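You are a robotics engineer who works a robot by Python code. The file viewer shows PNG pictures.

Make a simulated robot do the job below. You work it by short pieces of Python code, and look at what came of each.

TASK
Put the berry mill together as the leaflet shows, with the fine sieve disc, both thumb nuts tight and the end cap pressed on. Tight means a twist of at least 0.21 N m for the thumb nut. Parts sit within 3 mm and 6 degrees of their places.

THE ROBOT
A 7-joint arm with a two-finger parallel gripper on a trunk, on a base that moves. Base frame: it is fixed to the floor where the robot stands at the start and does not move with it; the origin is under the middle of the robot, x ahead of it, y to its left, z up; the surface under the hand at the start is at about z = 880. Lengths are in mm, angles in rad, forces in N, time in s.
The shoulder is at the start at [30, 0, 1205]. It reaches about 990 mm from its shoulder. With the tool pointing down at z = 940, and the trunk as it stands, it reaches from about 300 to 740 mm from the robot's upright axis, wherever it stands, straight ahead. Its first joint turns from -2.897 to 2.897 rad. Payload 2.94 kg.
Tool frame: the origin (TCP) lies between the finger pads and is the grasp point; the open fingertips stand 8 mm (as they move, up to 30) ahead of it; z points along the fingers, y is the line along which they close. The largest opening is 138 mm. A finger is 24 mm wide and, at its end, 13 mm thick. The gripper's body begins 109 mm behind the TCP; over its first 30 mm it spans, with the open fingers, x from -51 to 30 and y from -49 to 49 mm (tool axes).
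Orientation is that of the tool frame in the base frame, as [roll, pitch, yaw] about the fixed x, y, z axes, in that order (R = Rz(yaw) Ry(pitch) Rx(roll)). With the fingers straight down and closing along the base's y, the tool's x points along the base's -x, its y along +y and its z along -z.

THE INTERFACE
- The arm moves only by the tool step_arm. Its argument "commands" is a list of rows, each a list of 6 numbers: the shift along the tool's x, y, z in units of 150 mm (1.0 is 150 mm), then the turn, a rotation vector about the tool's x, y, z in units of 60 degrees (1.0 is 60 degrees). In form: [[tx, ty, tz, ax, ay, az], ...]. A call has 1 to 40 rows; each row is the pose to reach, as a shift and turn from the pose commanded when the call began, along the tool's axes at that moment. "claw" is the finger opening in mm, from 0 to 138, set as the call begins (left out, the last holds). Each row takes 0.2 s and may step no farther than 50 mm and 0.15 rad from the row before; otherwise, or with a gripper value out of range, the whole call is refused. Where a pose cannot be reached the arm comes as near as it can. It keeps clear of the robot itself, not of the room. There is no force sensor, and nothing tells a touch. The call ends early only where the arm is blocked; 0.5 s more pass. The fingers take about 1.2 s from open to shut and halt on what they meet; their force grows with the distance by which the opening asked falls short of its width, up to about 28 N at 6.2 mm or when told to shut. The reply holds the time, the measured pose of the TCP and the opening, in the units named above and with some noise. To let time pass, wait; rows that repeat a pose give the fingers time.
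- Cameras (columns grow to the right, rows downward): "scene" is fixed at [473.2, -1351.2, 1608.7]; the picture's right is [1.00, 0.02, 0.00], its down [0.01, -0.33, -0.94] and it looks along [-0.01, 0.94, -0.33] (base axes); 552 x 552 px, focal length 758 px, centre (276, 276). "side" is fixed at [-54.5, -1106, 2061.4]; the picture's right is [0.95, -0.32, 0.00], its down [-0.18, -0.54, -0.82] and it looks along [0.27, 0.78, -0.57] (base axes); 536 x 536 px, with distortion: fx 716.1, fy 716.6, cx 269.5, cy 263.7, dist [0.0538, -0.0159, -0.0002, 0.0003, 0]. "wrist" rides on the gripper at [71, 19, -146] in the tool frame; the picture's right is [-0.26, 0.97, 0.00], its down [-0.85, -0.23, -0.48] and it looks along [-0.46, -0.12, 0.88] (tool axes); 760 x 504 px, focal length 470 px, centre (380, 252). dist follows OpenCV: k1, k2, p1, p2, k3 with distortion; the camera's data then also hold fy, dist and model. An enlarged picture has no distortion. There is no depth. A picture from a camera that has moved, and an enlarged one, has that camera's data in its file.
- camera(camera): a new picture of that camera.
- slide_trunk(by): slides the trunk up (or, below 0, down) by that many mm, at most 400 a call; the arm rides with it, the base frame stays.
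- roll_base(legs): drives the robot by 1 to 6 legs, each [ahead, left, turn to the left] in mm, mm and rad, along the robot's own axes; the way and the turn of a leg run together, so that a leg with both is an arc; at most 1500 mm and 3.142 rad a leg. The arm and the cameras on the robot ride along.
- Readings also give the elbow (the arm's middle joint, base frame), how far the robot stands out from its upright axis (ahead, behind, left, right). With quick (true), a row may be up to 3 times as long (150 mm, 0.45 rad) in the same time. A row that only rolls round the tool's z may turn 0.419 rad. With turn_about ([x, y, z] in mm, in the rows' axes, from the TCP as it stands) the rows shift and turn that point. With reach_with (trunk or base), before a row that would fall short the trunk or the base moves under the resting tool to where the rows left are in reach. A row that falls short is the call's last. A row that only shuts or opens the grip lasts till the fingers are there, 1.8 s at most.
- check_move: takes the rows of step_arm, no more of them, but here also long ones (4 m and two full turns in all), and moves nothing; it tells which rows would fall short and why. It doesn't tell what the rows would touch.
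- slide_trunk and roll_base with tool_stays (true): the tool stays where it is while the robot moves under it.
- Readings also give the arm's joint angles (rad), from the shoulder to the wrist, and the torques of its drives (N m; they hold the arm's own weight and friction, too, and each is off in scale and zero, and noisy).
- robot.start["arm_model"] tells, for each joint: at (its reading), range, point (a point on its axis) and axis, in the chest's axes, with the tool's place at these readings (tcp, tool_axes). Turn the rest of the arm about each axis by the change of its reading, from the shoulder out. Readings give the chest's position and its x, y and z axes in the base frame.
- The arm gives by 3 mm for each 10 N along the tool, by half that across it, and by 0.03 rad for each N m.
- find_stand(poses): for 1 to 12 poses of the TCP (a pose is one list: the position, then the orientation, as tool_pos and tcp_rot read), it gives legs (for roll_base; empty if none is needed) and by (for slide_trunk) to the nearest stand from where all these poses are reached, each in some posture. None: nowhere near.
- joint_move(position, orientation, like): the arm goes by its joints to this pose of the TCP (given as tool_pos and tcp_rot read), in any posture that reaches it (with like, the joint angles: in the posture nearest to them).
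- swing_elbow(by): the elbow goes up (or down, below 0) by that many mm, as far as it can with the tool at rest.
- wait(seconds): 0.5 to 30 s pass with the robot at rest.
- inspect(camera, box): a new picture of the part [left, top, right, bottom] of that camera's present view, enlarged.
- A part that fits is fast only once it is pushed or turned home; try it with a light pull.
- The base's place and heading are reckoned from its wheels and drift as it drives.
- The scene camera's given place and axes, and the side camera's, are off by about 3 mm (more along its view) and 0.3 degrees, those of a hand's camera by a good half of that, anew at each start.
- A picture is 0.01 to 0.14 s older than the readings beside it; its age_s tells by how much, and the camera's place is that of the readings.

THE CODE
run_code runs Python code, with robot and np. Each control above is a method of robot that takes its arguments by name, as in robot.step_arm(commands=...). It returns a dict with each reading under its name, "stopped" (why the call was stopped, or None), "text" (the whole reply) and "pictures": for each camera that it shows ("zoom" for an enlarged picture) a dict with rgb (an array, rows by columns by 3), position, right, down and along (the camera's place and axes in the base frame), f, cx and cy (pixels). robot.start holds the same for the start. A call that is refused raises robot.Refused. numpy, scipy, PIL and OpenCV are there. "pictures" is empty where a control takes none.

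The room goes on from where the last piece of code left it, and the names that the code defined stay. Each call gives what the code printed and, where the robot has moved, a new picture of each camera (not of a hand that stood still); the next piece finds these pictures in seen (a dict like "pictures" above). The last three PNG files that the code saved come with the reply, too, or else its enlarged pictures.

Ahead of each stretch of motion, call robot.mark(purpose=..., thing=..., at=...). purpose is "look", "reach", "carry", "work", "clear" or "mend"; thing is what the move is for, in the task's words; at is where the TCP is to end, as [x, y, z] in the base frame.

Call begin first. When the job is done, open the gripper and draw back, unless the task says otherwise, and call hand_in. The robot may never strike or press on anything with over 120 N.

Request:
begin()

```text
The code runs in /workdir/runs/start0.
t: 0.0
tool_pos: [146.0, 429.6, 1166.5]
tcp_rot: [3.124, 0.003, 3.134]
width: 137.6
joint angles: [-1.271, 0.204, 0.042, 1.787, -0.005, 1.133, 1.321]
joint torques: [-0.01, -13.89, -0.01, -9.83, 0.02, -0.23, 0.0]
elbow: [62.3, 102.5, 1550.9]
trunk travel left (down, up): [-425.0, 29.0]
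robot x, y, heading: [1.9, -3.0, -0.0]
stands out: [283.0, 283.0, 521.0, 283.0]
chest position: [-0.1, 0.4, 1204.1]
chest axes: [[1.0, 0.0, 0.0], [0.0, 1.0, 0.0], [0.0, 0.0, 1.0]]
at 0 s; pictures: scene, wrist, side
```

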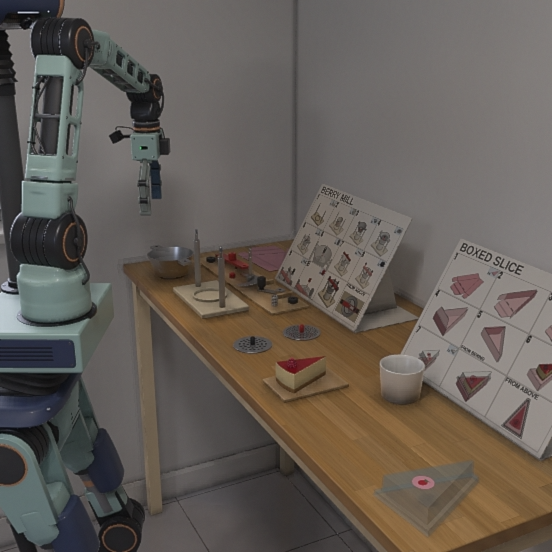

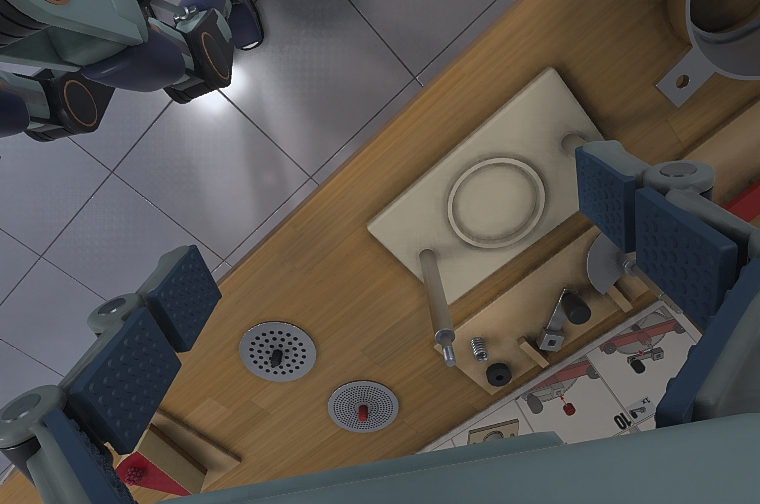

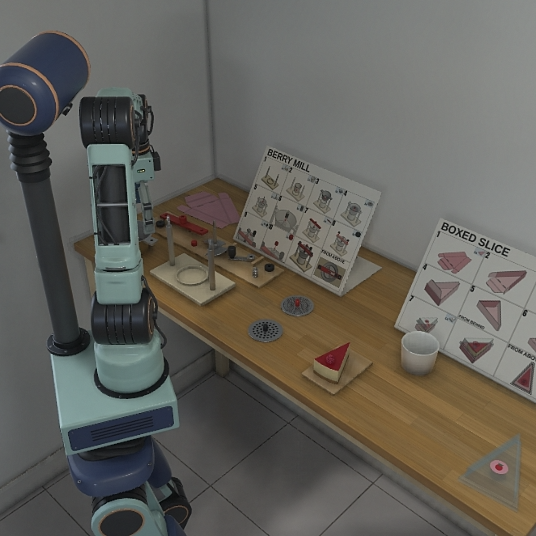

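```python
print(robot.start.keys())
print(robot.start['arm_model'])
from PIL import Image
def save(p,name):
    Image.fromarray(p['rgb']).save(name)
r=robot.inspect(camera='scene',box=[270,175,420,335]); print(r['text']); print({k:v for k,v in r['pictures']['zoom'].items() if k!='rgb'}, r['pictures']['zoom']['rgb'].shape)
save(r['pictures']['zoom'],'a.png')
r=robot.inspect(camera='side',box=[230,140,390,300]);save(r['pictures']['zoom'],'b.png')
r=robot.inspect(camera='scene',box=[135,215,325,365]);save(r['pictures']['zoom'],'c.png')
```

```text
dict_keys(['stopped', 'text', 't', 'tool_pos', 'tcp_rot', 'width', 'joint angles', 'joint torques', 'elbow', 'trunk travel left (down, up)', 'robot x, y, heading', 'stands out', 'chest position', 'chest axes', 'pictures', 'arm_model'])
{'at': [-1.27008, 0.20368, 0.04171, 1.78757, -0.00611, 1.1322, 1.32156], 'range': [[-2.86234, 2.86234], [-1.46608, 2.05949], [-2.56563, 2.56563], [0.03491, 2.56563], [-2.86234, 2.86234], [-2.00713, 2.00713], [-3.00197, 3.00197]], 'point': [[30.0, 0.0, -140.0], [30.0, 0.0, 0.0], [36.5, 20.9, 105.8], [60.1, 101.9, 345.6], [89.9, 214.3, 331.2], [144.9, 424.5, 234.1], [145.0, 425.8, 164.1]], 'axis': [[0.0, 0.0, -1.0], [-0.9551, 0.2962, 0.0], [0.0599, 0.1932, 0.9793], [-0.9664, 0.2569, 0.0084], [0.2313, 0.8832, -0.408], [-0.9671, 0.2546, 0.0029], [0.0019, 0.0185, -0.9998]], 'slides': [False, False, False, False, False, False, False], 'tcp': [145.4, 429.5, -37.9], 'tool_axes': [[-1.0, 0.0081, -0.0018], [0.0081, 0.9998, 0.0185], [0.0019, 0.0185, -0.9998]]}
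3.45 times; it has an f, cx and cy of its own
{'position': array([  473.2, -1351.2,  1608.7]), 'right': array([0.9999, 0.0151, 0.    ]), 'down': array([ 0.005 , -0.3311, -0.9436]), 'along': array([-0.0143,  0.9435, -0.3311]), 'f': 2616.1, 'cx': 37.9, 'cy': 348.4, 'age_s': 0.088} (552, 552, 3)
at 0 s; pictures: a.png, b.png, c.png
```

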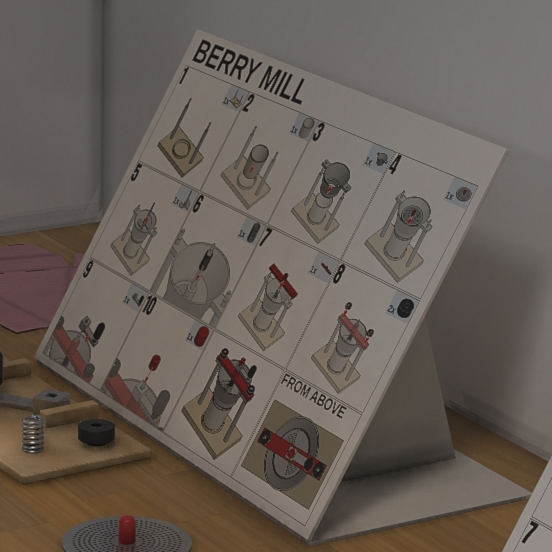

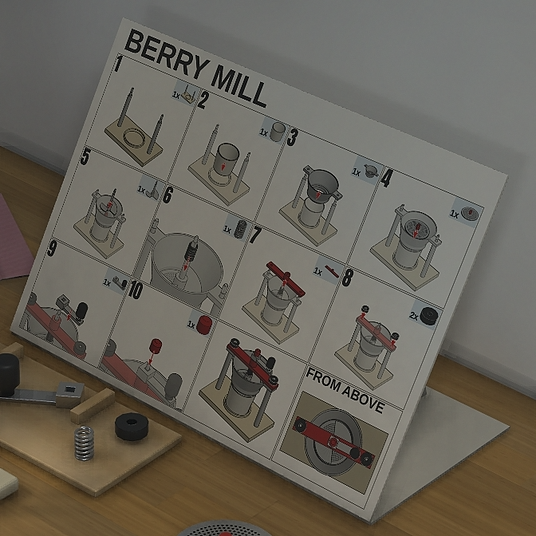

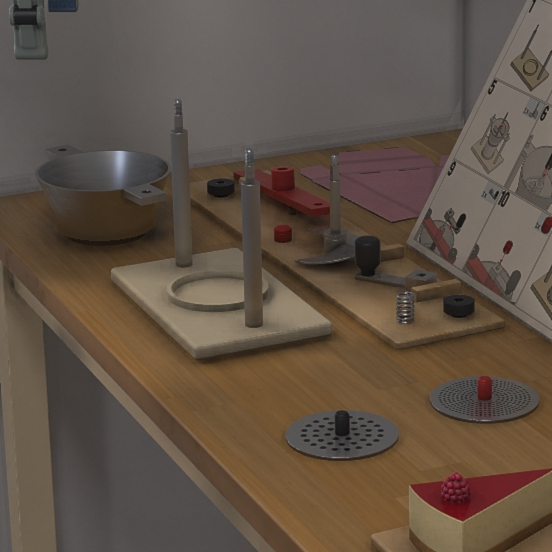

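```python
import cv2
def z(cam,box,name=None,up=1):
    r=robot.inspect(camera=cam,box=box); p=r['pictures']['zoom']
    if name:
        im=p['rgb']
        if up!=1: im=cv2.resize(im,None,fx=up,fy=up,interpolation=cv2.INTER_CUBIC)
        Image.fromarray(im).save(name)
    return p
z('side',[245,150,325,230],'a.png',2)
z('side',[300,165,380,245],'b.png',2)
z('side',[230,200,310,280],'c.png',2)
```

```text
at 0 s; pictures: a.png, b.png, c.png
```

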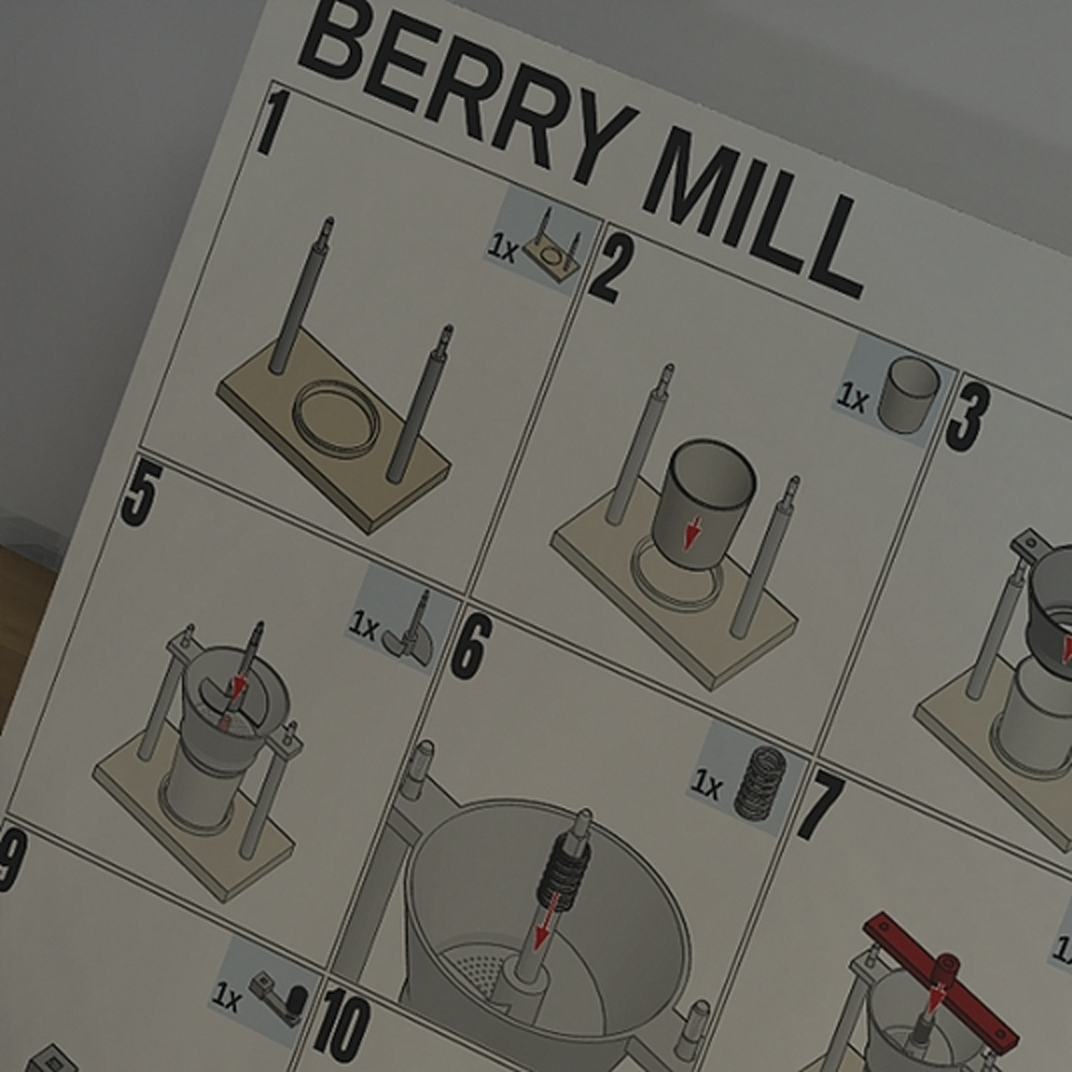

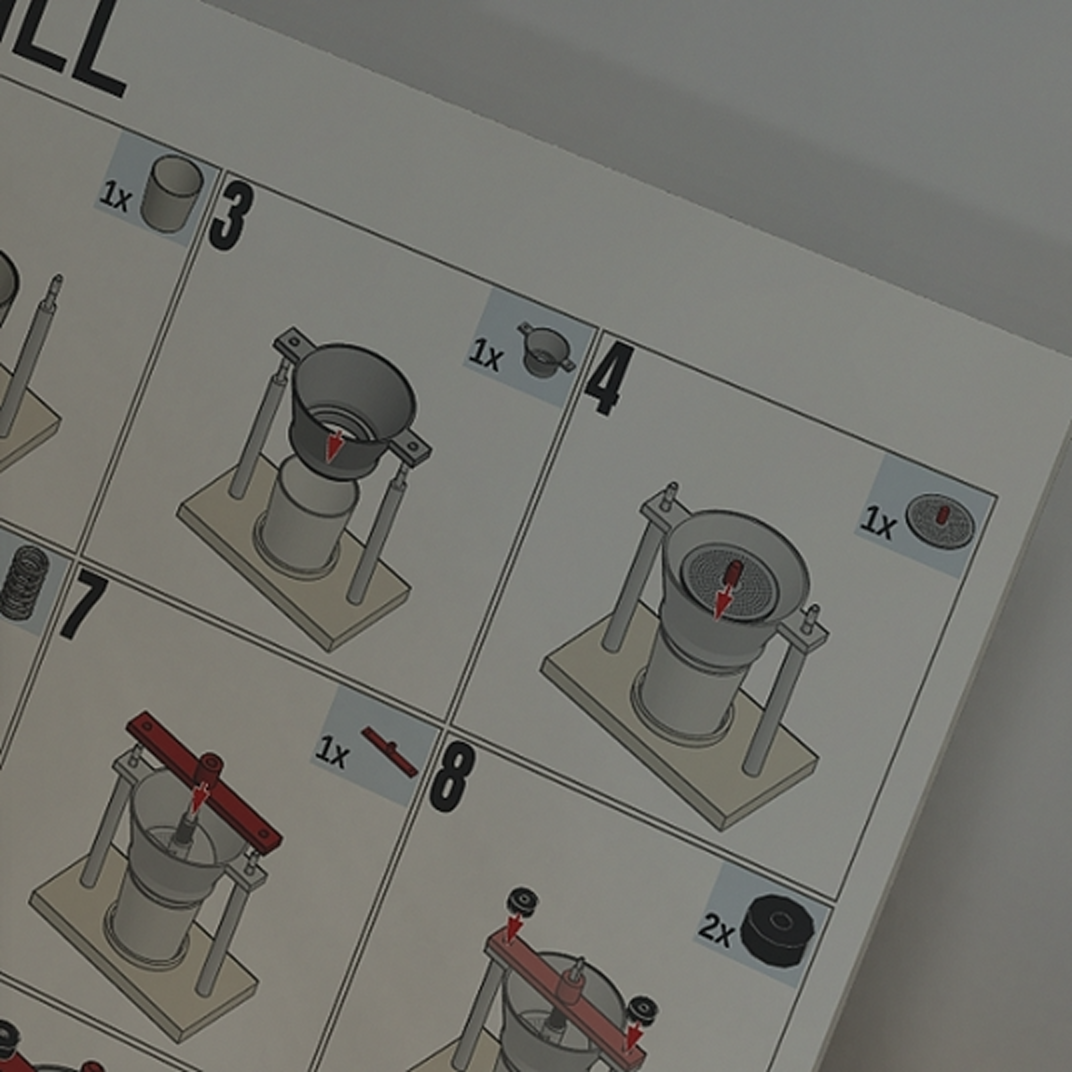

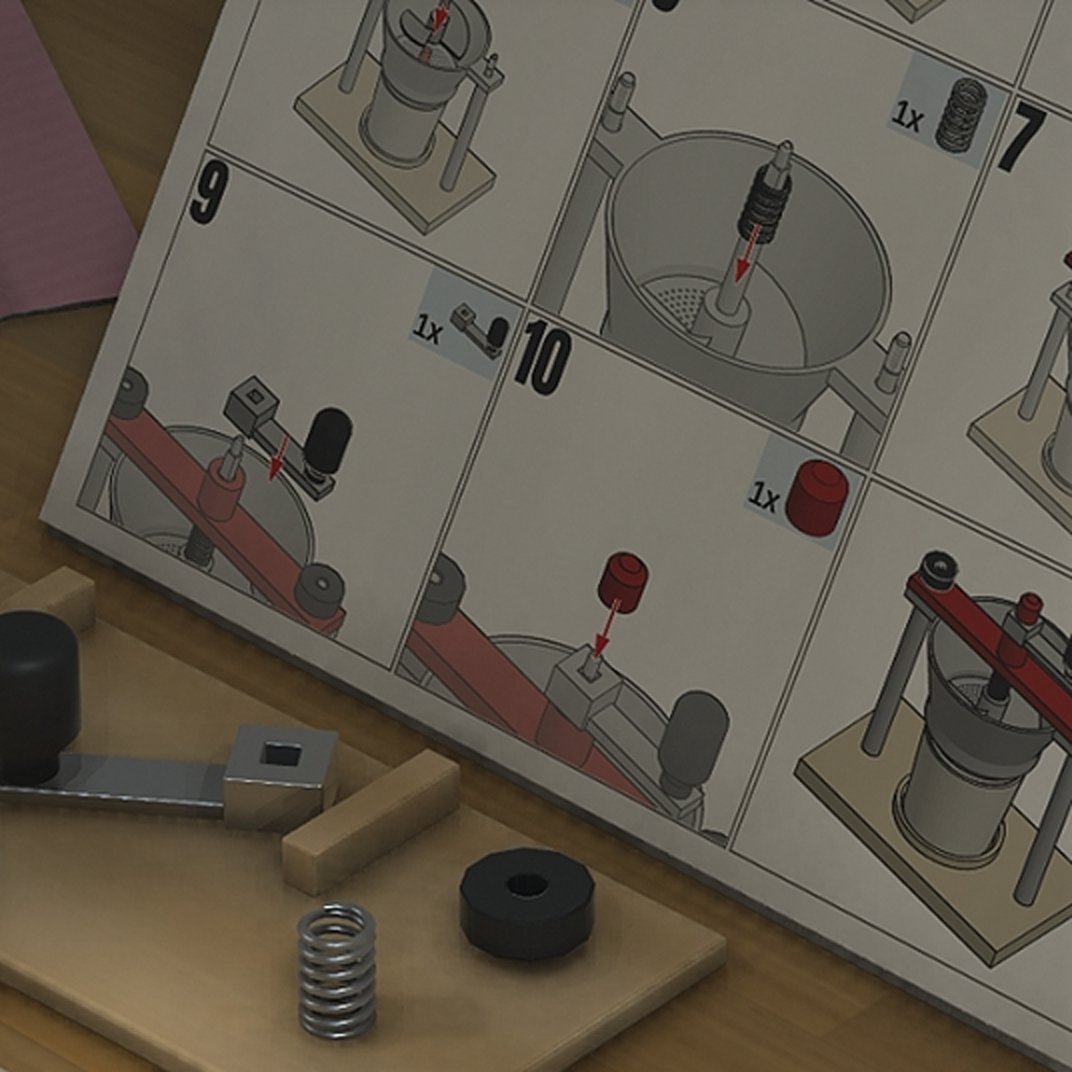

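```python
z('side',[280,220,360,300],'a.png',2)
z('side',[140,190,240,290],'b.png',2)
z('side',[200,230,320,350],'c.png',2)
```

```text
at 0 s; pictures: a.png, b.png, c.png
```

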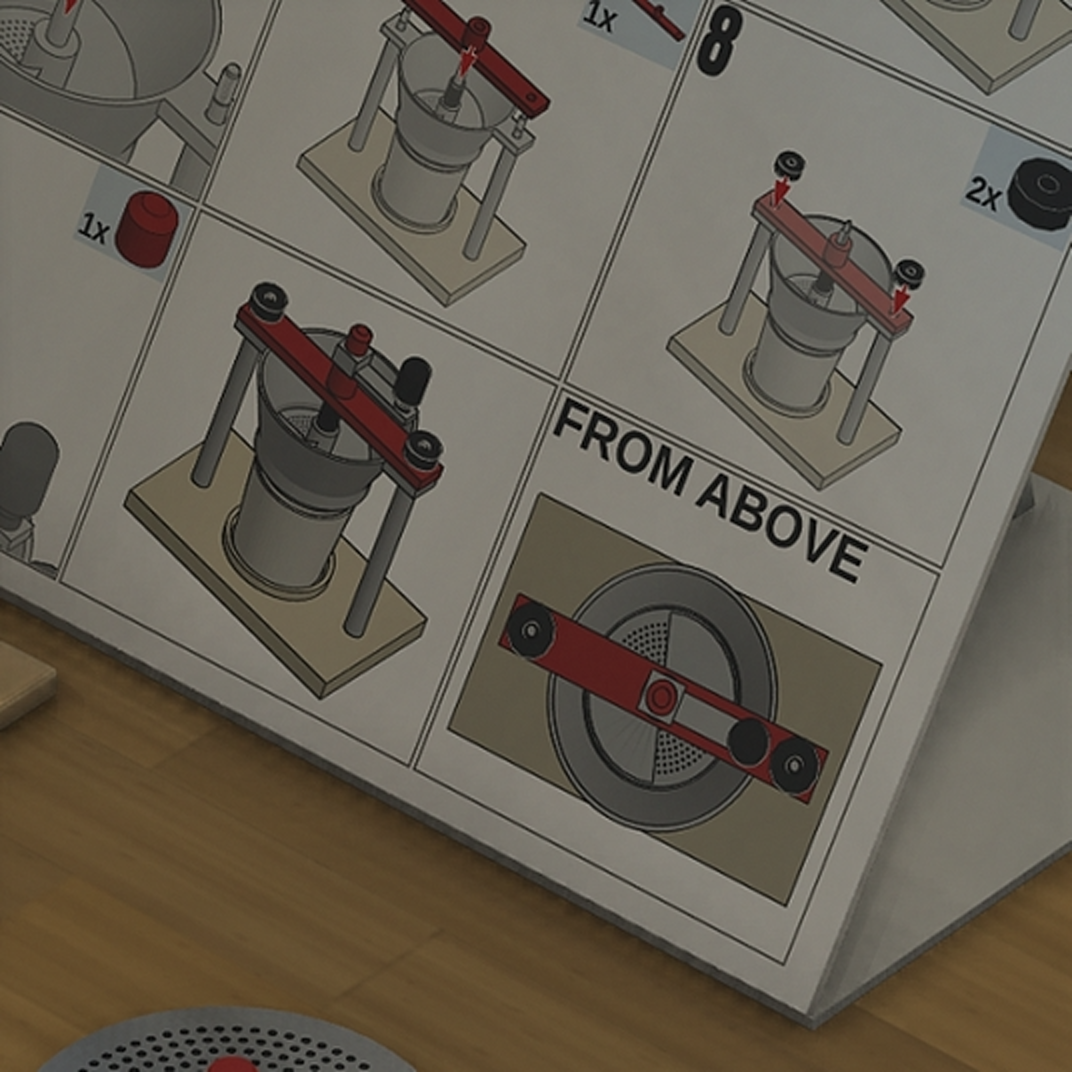

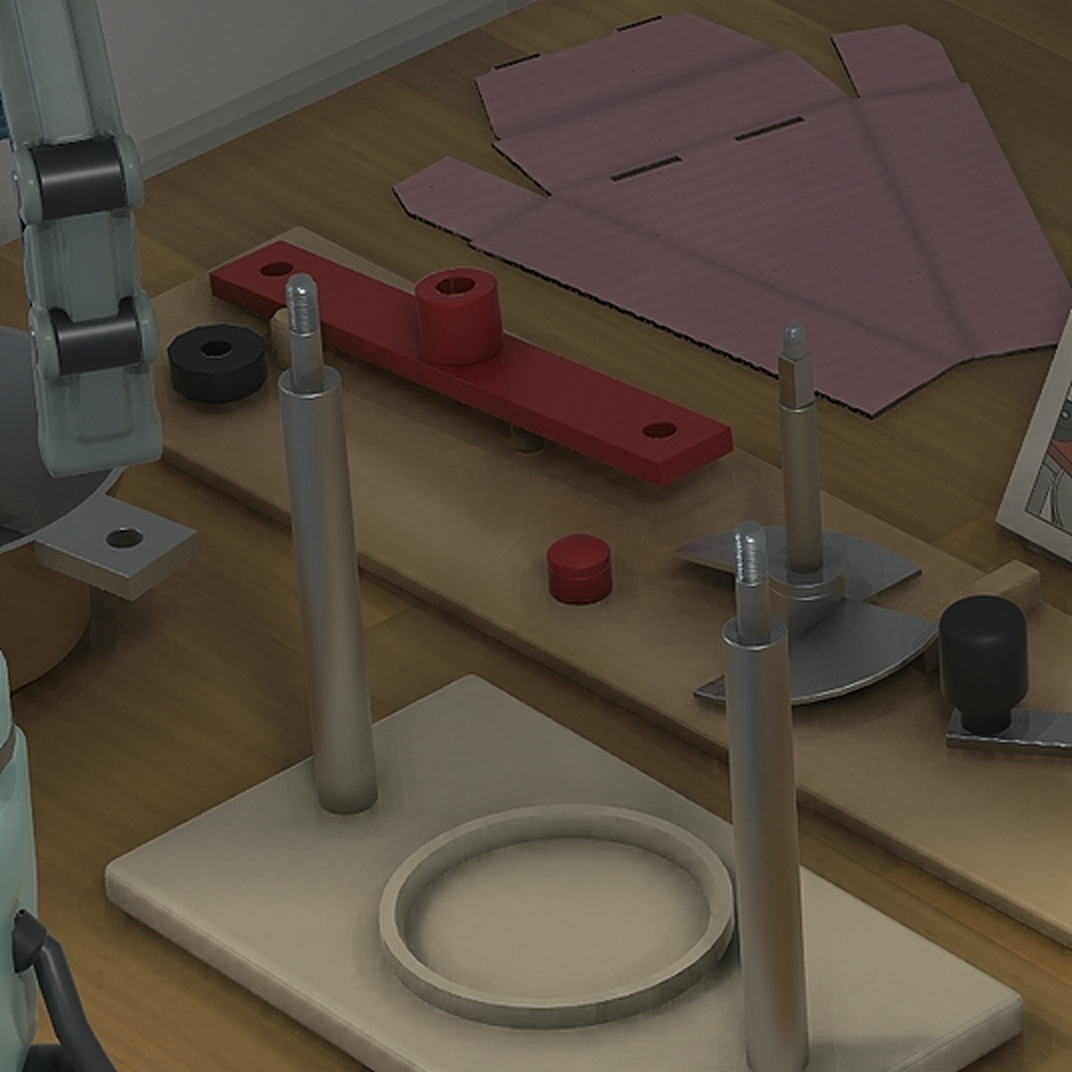

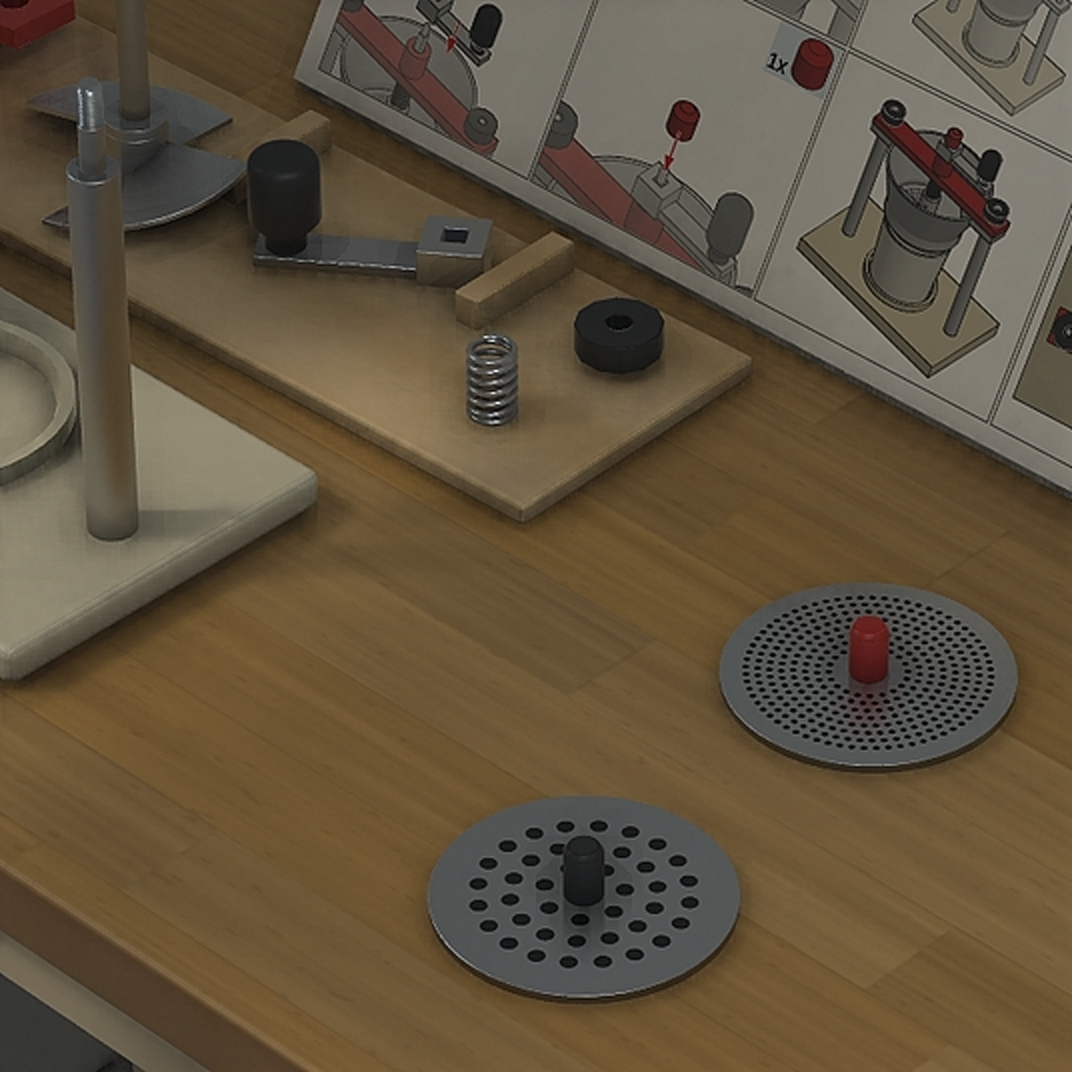

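```python
z('side',[385,320,455,390],'a.png',1.5)
z('scene',[365,340,435,410],'b.png',1.5)
z('wrist',[400,40,760,400],'c.png',2)
print({k:{a:b for a,b in v.items() if a!='rgb'} for k,v in robot.start['pictures'].items()})
```

```text
{'scene': {'position': array([  473.2, -1351.2,  1608.7]), 'right': array([0.9999, 0.0151, 0.    ]), 'down': array([ 0.005 , -0.3311, -0.9436]), 'along': array([-0.0143,  0.9435, -0.3311]), 'f': 758.3, 'cx': 276.0, 'cy': 276.0, 'age_s': 0.088}, 'wrist': {'position': array([  74.1,  446.3, 1312.7]), 'right': array([0.269 , 0.9629, 0.0185]), 'down': array([ 0.8457, -0.2454,  0.474 ]), 'along': array([ 0.461 , -0.1118, -0.8804]), 'f': 470.1, 'cx': 380.0, 'cy': 252.0, 'age_s': 0.033}, 'side': {'position': array([  -54.5, -1106. ,  2061.4]), 'right': array([ 0.9459, -0.3243,  0.    ]), 'down': array([-0.1839, -0.5363, -0.8238]), 'along': array([ 0.2672,  0.7792, -0.5669]), 'f': 716.1, 'cx': 269.5, 'cy': 263.7, 'fy': 716.6, 'dist': array([ 0.0538, -0.0159, -0.0002,  0.0003,  0.    ]), 'model': 'radial', 'age_s': 0.072}}
at 0 s; pictures: a.png, b.png, c.png
```

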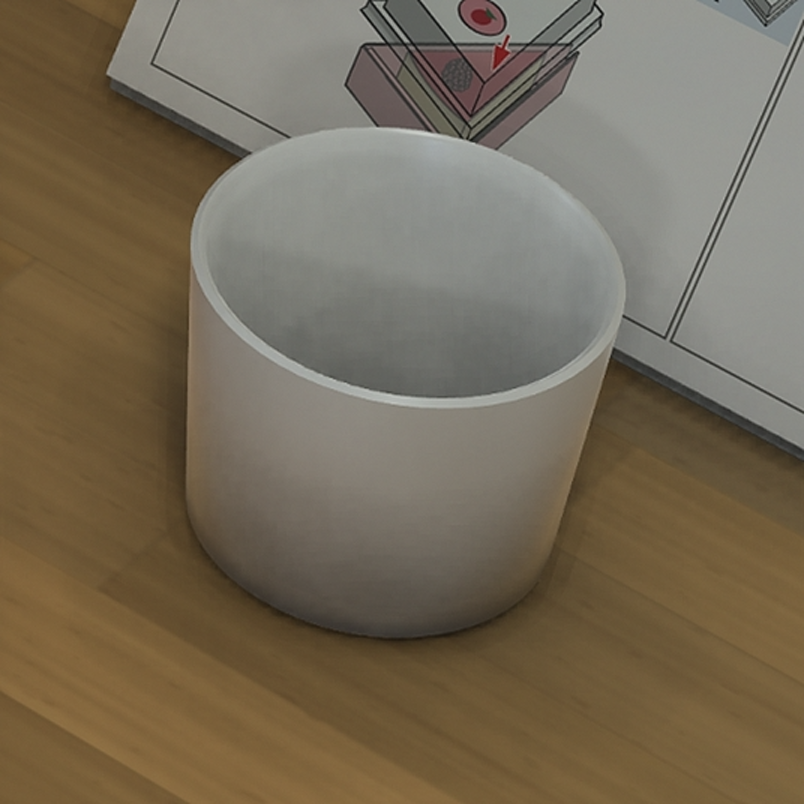

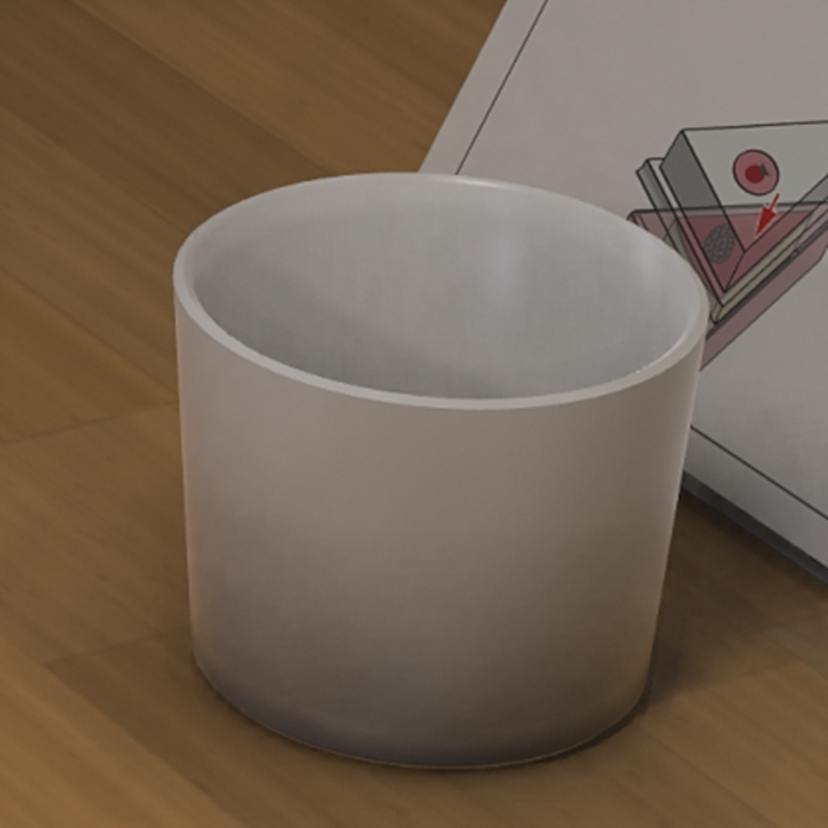

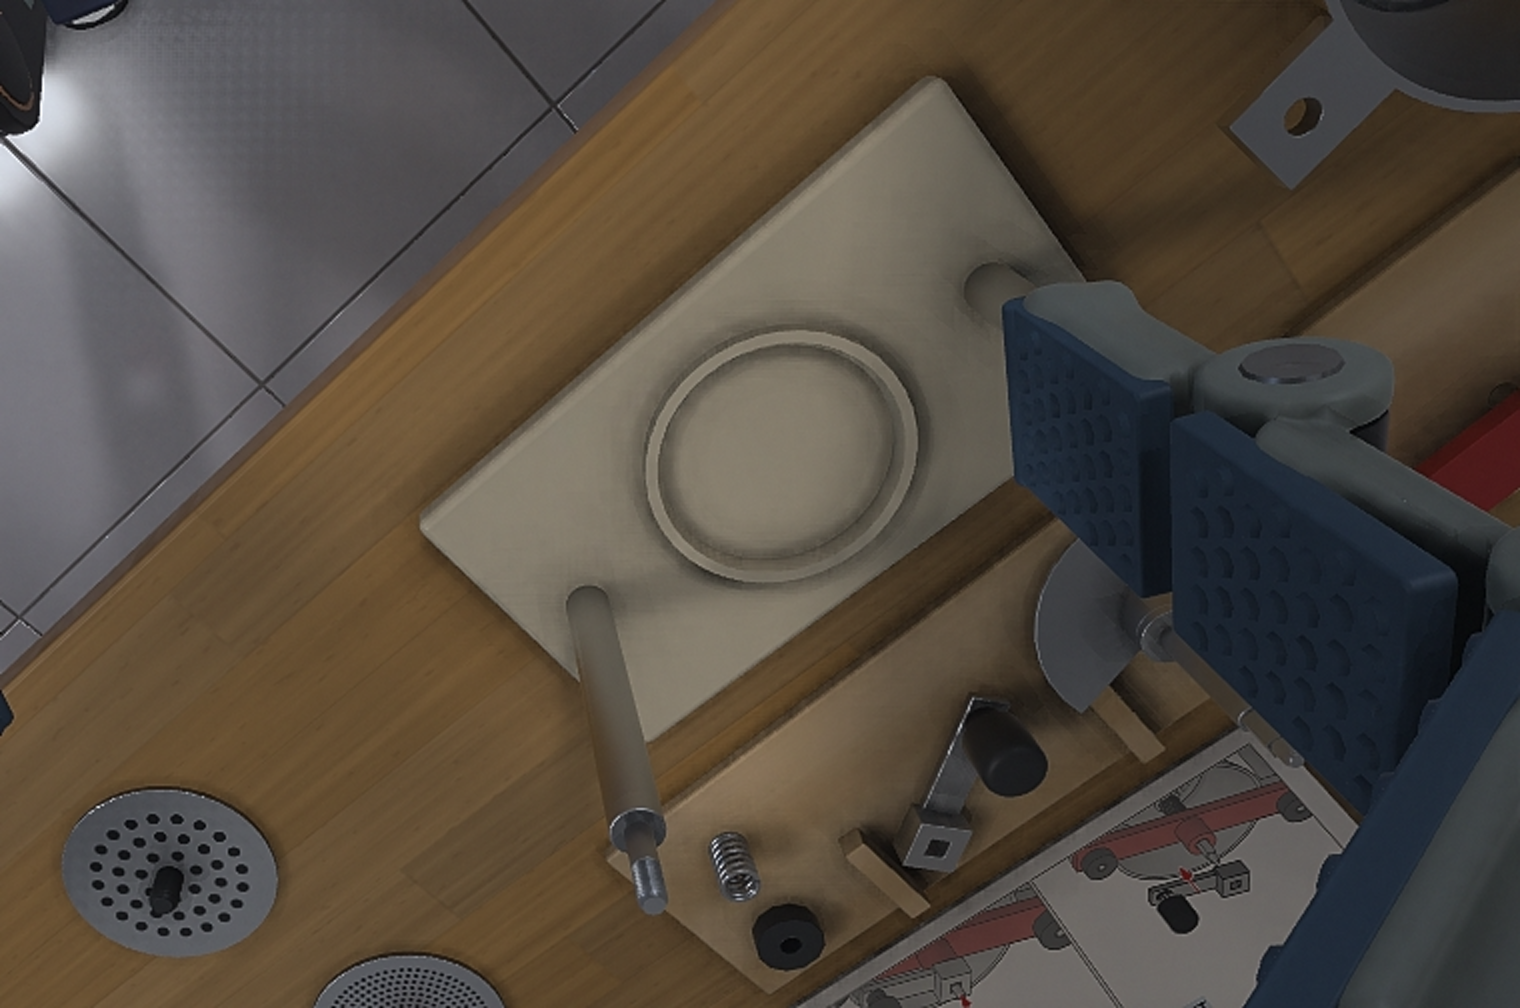

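```python
from scipy.spatial.transform import Rotation as Rot
from scipy.optimize import least_squares
np.set_printoptions(precision=2,suppress=True,linewidth=160)
P={}
def keep(p,key,up=1,cam=None,show=True,gain=1.0):
    q=dict(p); im=p['rgb']
    if up!=1:
        im=cv2.resize(im,None,fx=up,fy=up,interpolation=cv2.INTER_CUBIC)
        for k in ('f','cx','cy','fy'):
            if k in q: q[k]=q[k]*up
    q['rgb']=im; q['cam']=cam
    P[key]=q
    if show:
        o=im if gain==1 else (255*(im/255.)**(1/gain)).astype(np.uint8)
        Image.fromarray(o).save(key+'.png')
    return q
def snap(cam,box,key,up=2,show=True,gain=1.0):
    r=robot.inspect(camera=cam,box=[int(b) for b in box])
    q=keep(r['pictures']['zoom'],key,up,cam,show,gain)
    q['tool_pos']=r.get('tool_pos'); q['tcp_rot']=r.get('tcp_rot')
    return q
snap('scene',[165,220,265,320],'s1')
snap('side',[145,210,245,310],'d1')
snap('wrist',[340,50,660,400],'w1')
r=robot.camera(camera='wrist'); print(r.keys(), r['text'])
```

```text
dict_keys(['stopped', 'text', 'taken', 'pictures']) taken
at 0 s; pictures: s1.png, d1.png, w1.png
```

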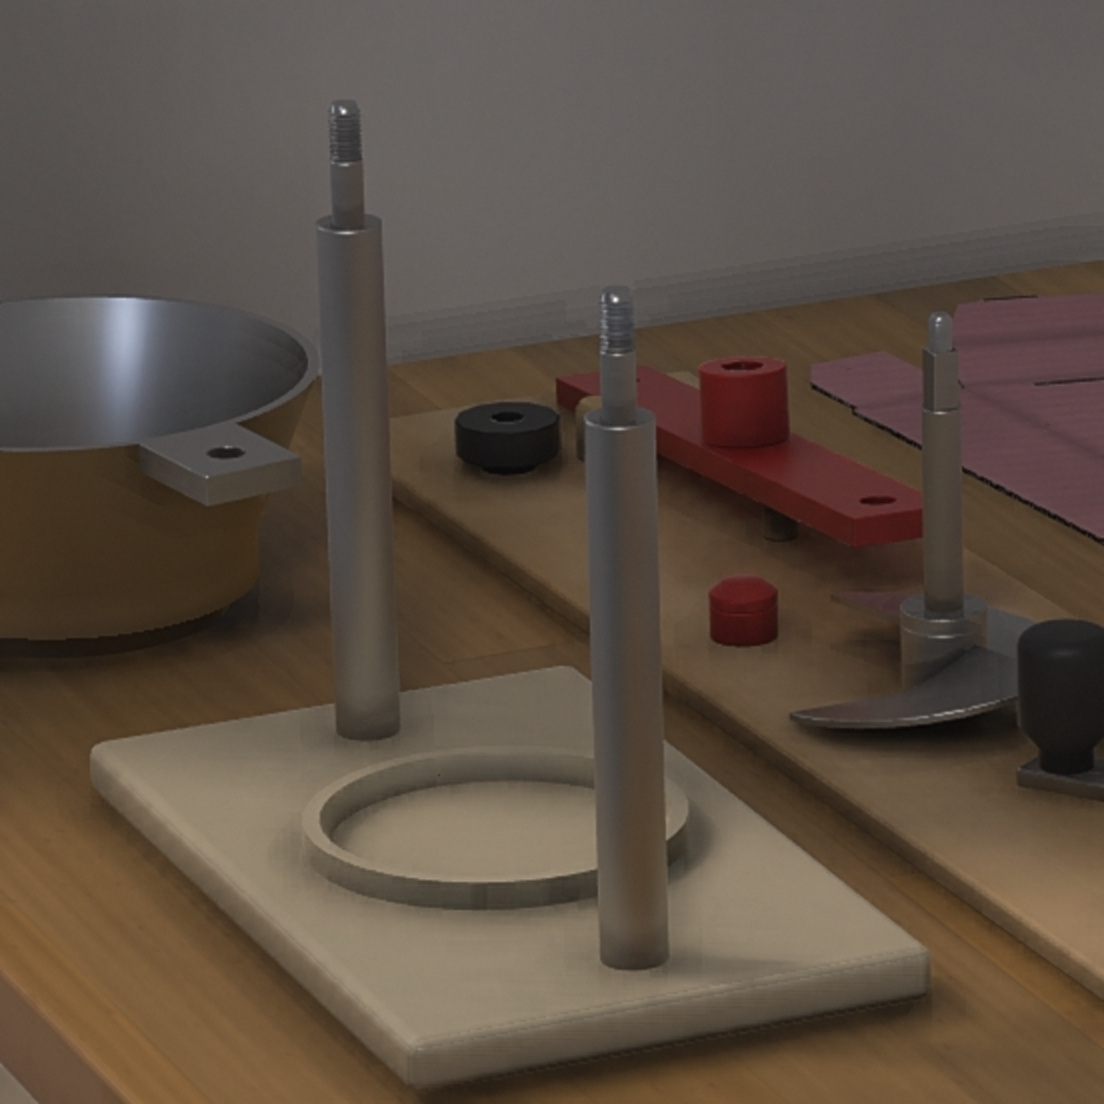

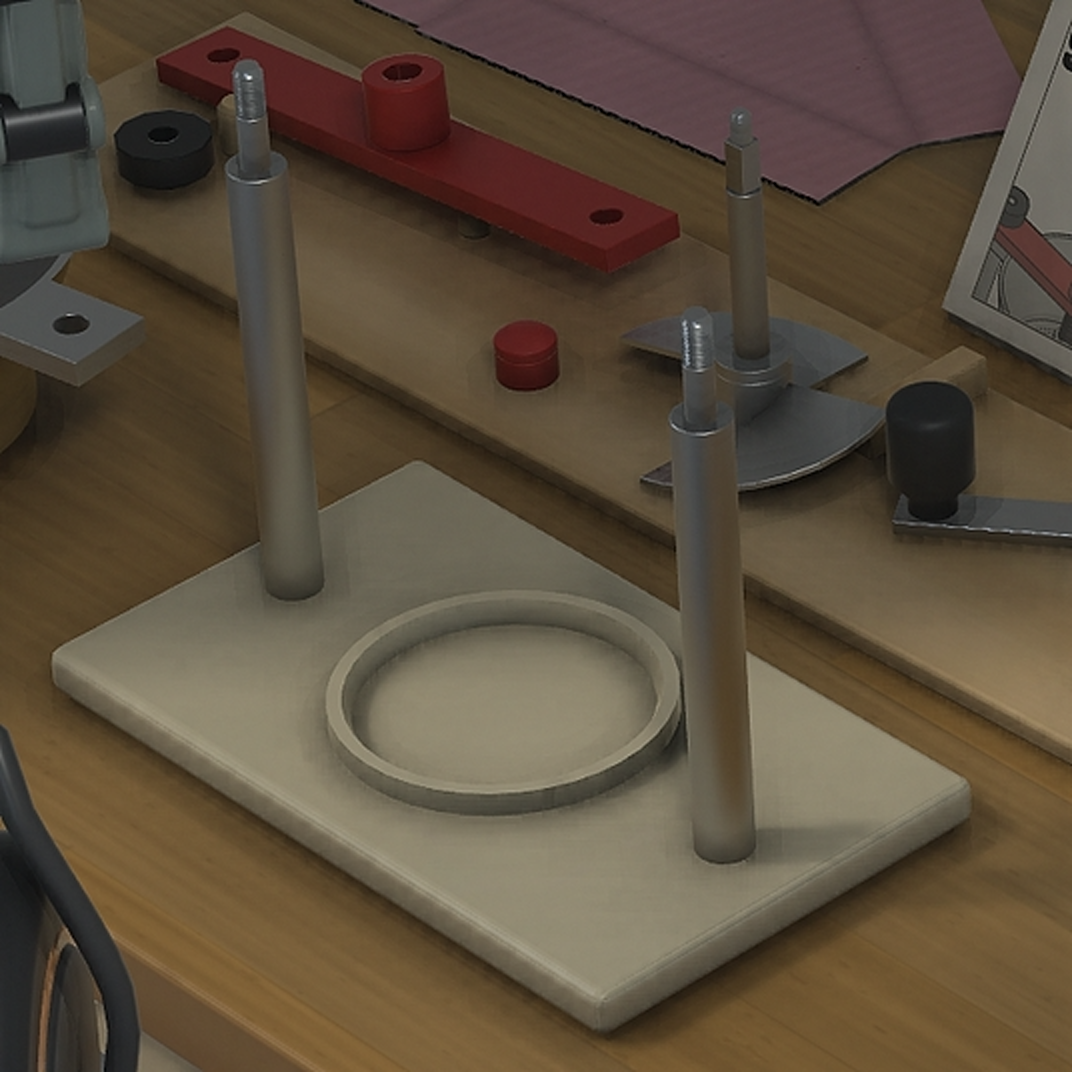

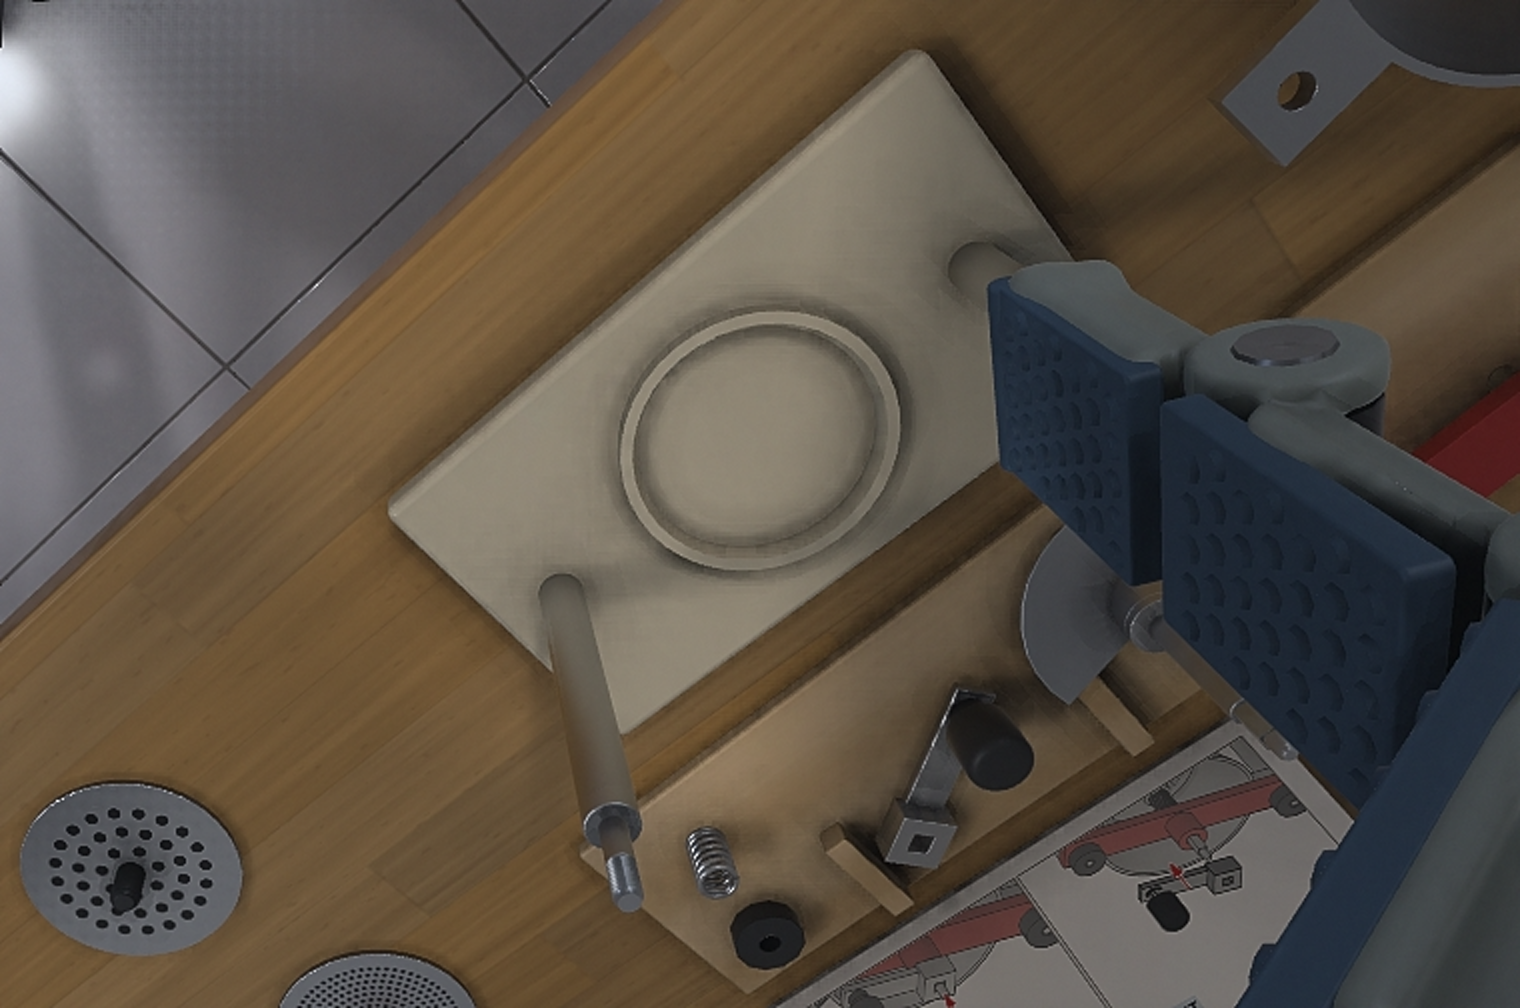

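```python
snap('scene',[235,265,330,360],'s2')
snap('side',[225,250,320,345],'d2')
snap('scene',[140,225,200,285],'s3',gain=1.3)
```

```text
at 0 s; pictures: s2.png, d2.png, s3.png
```

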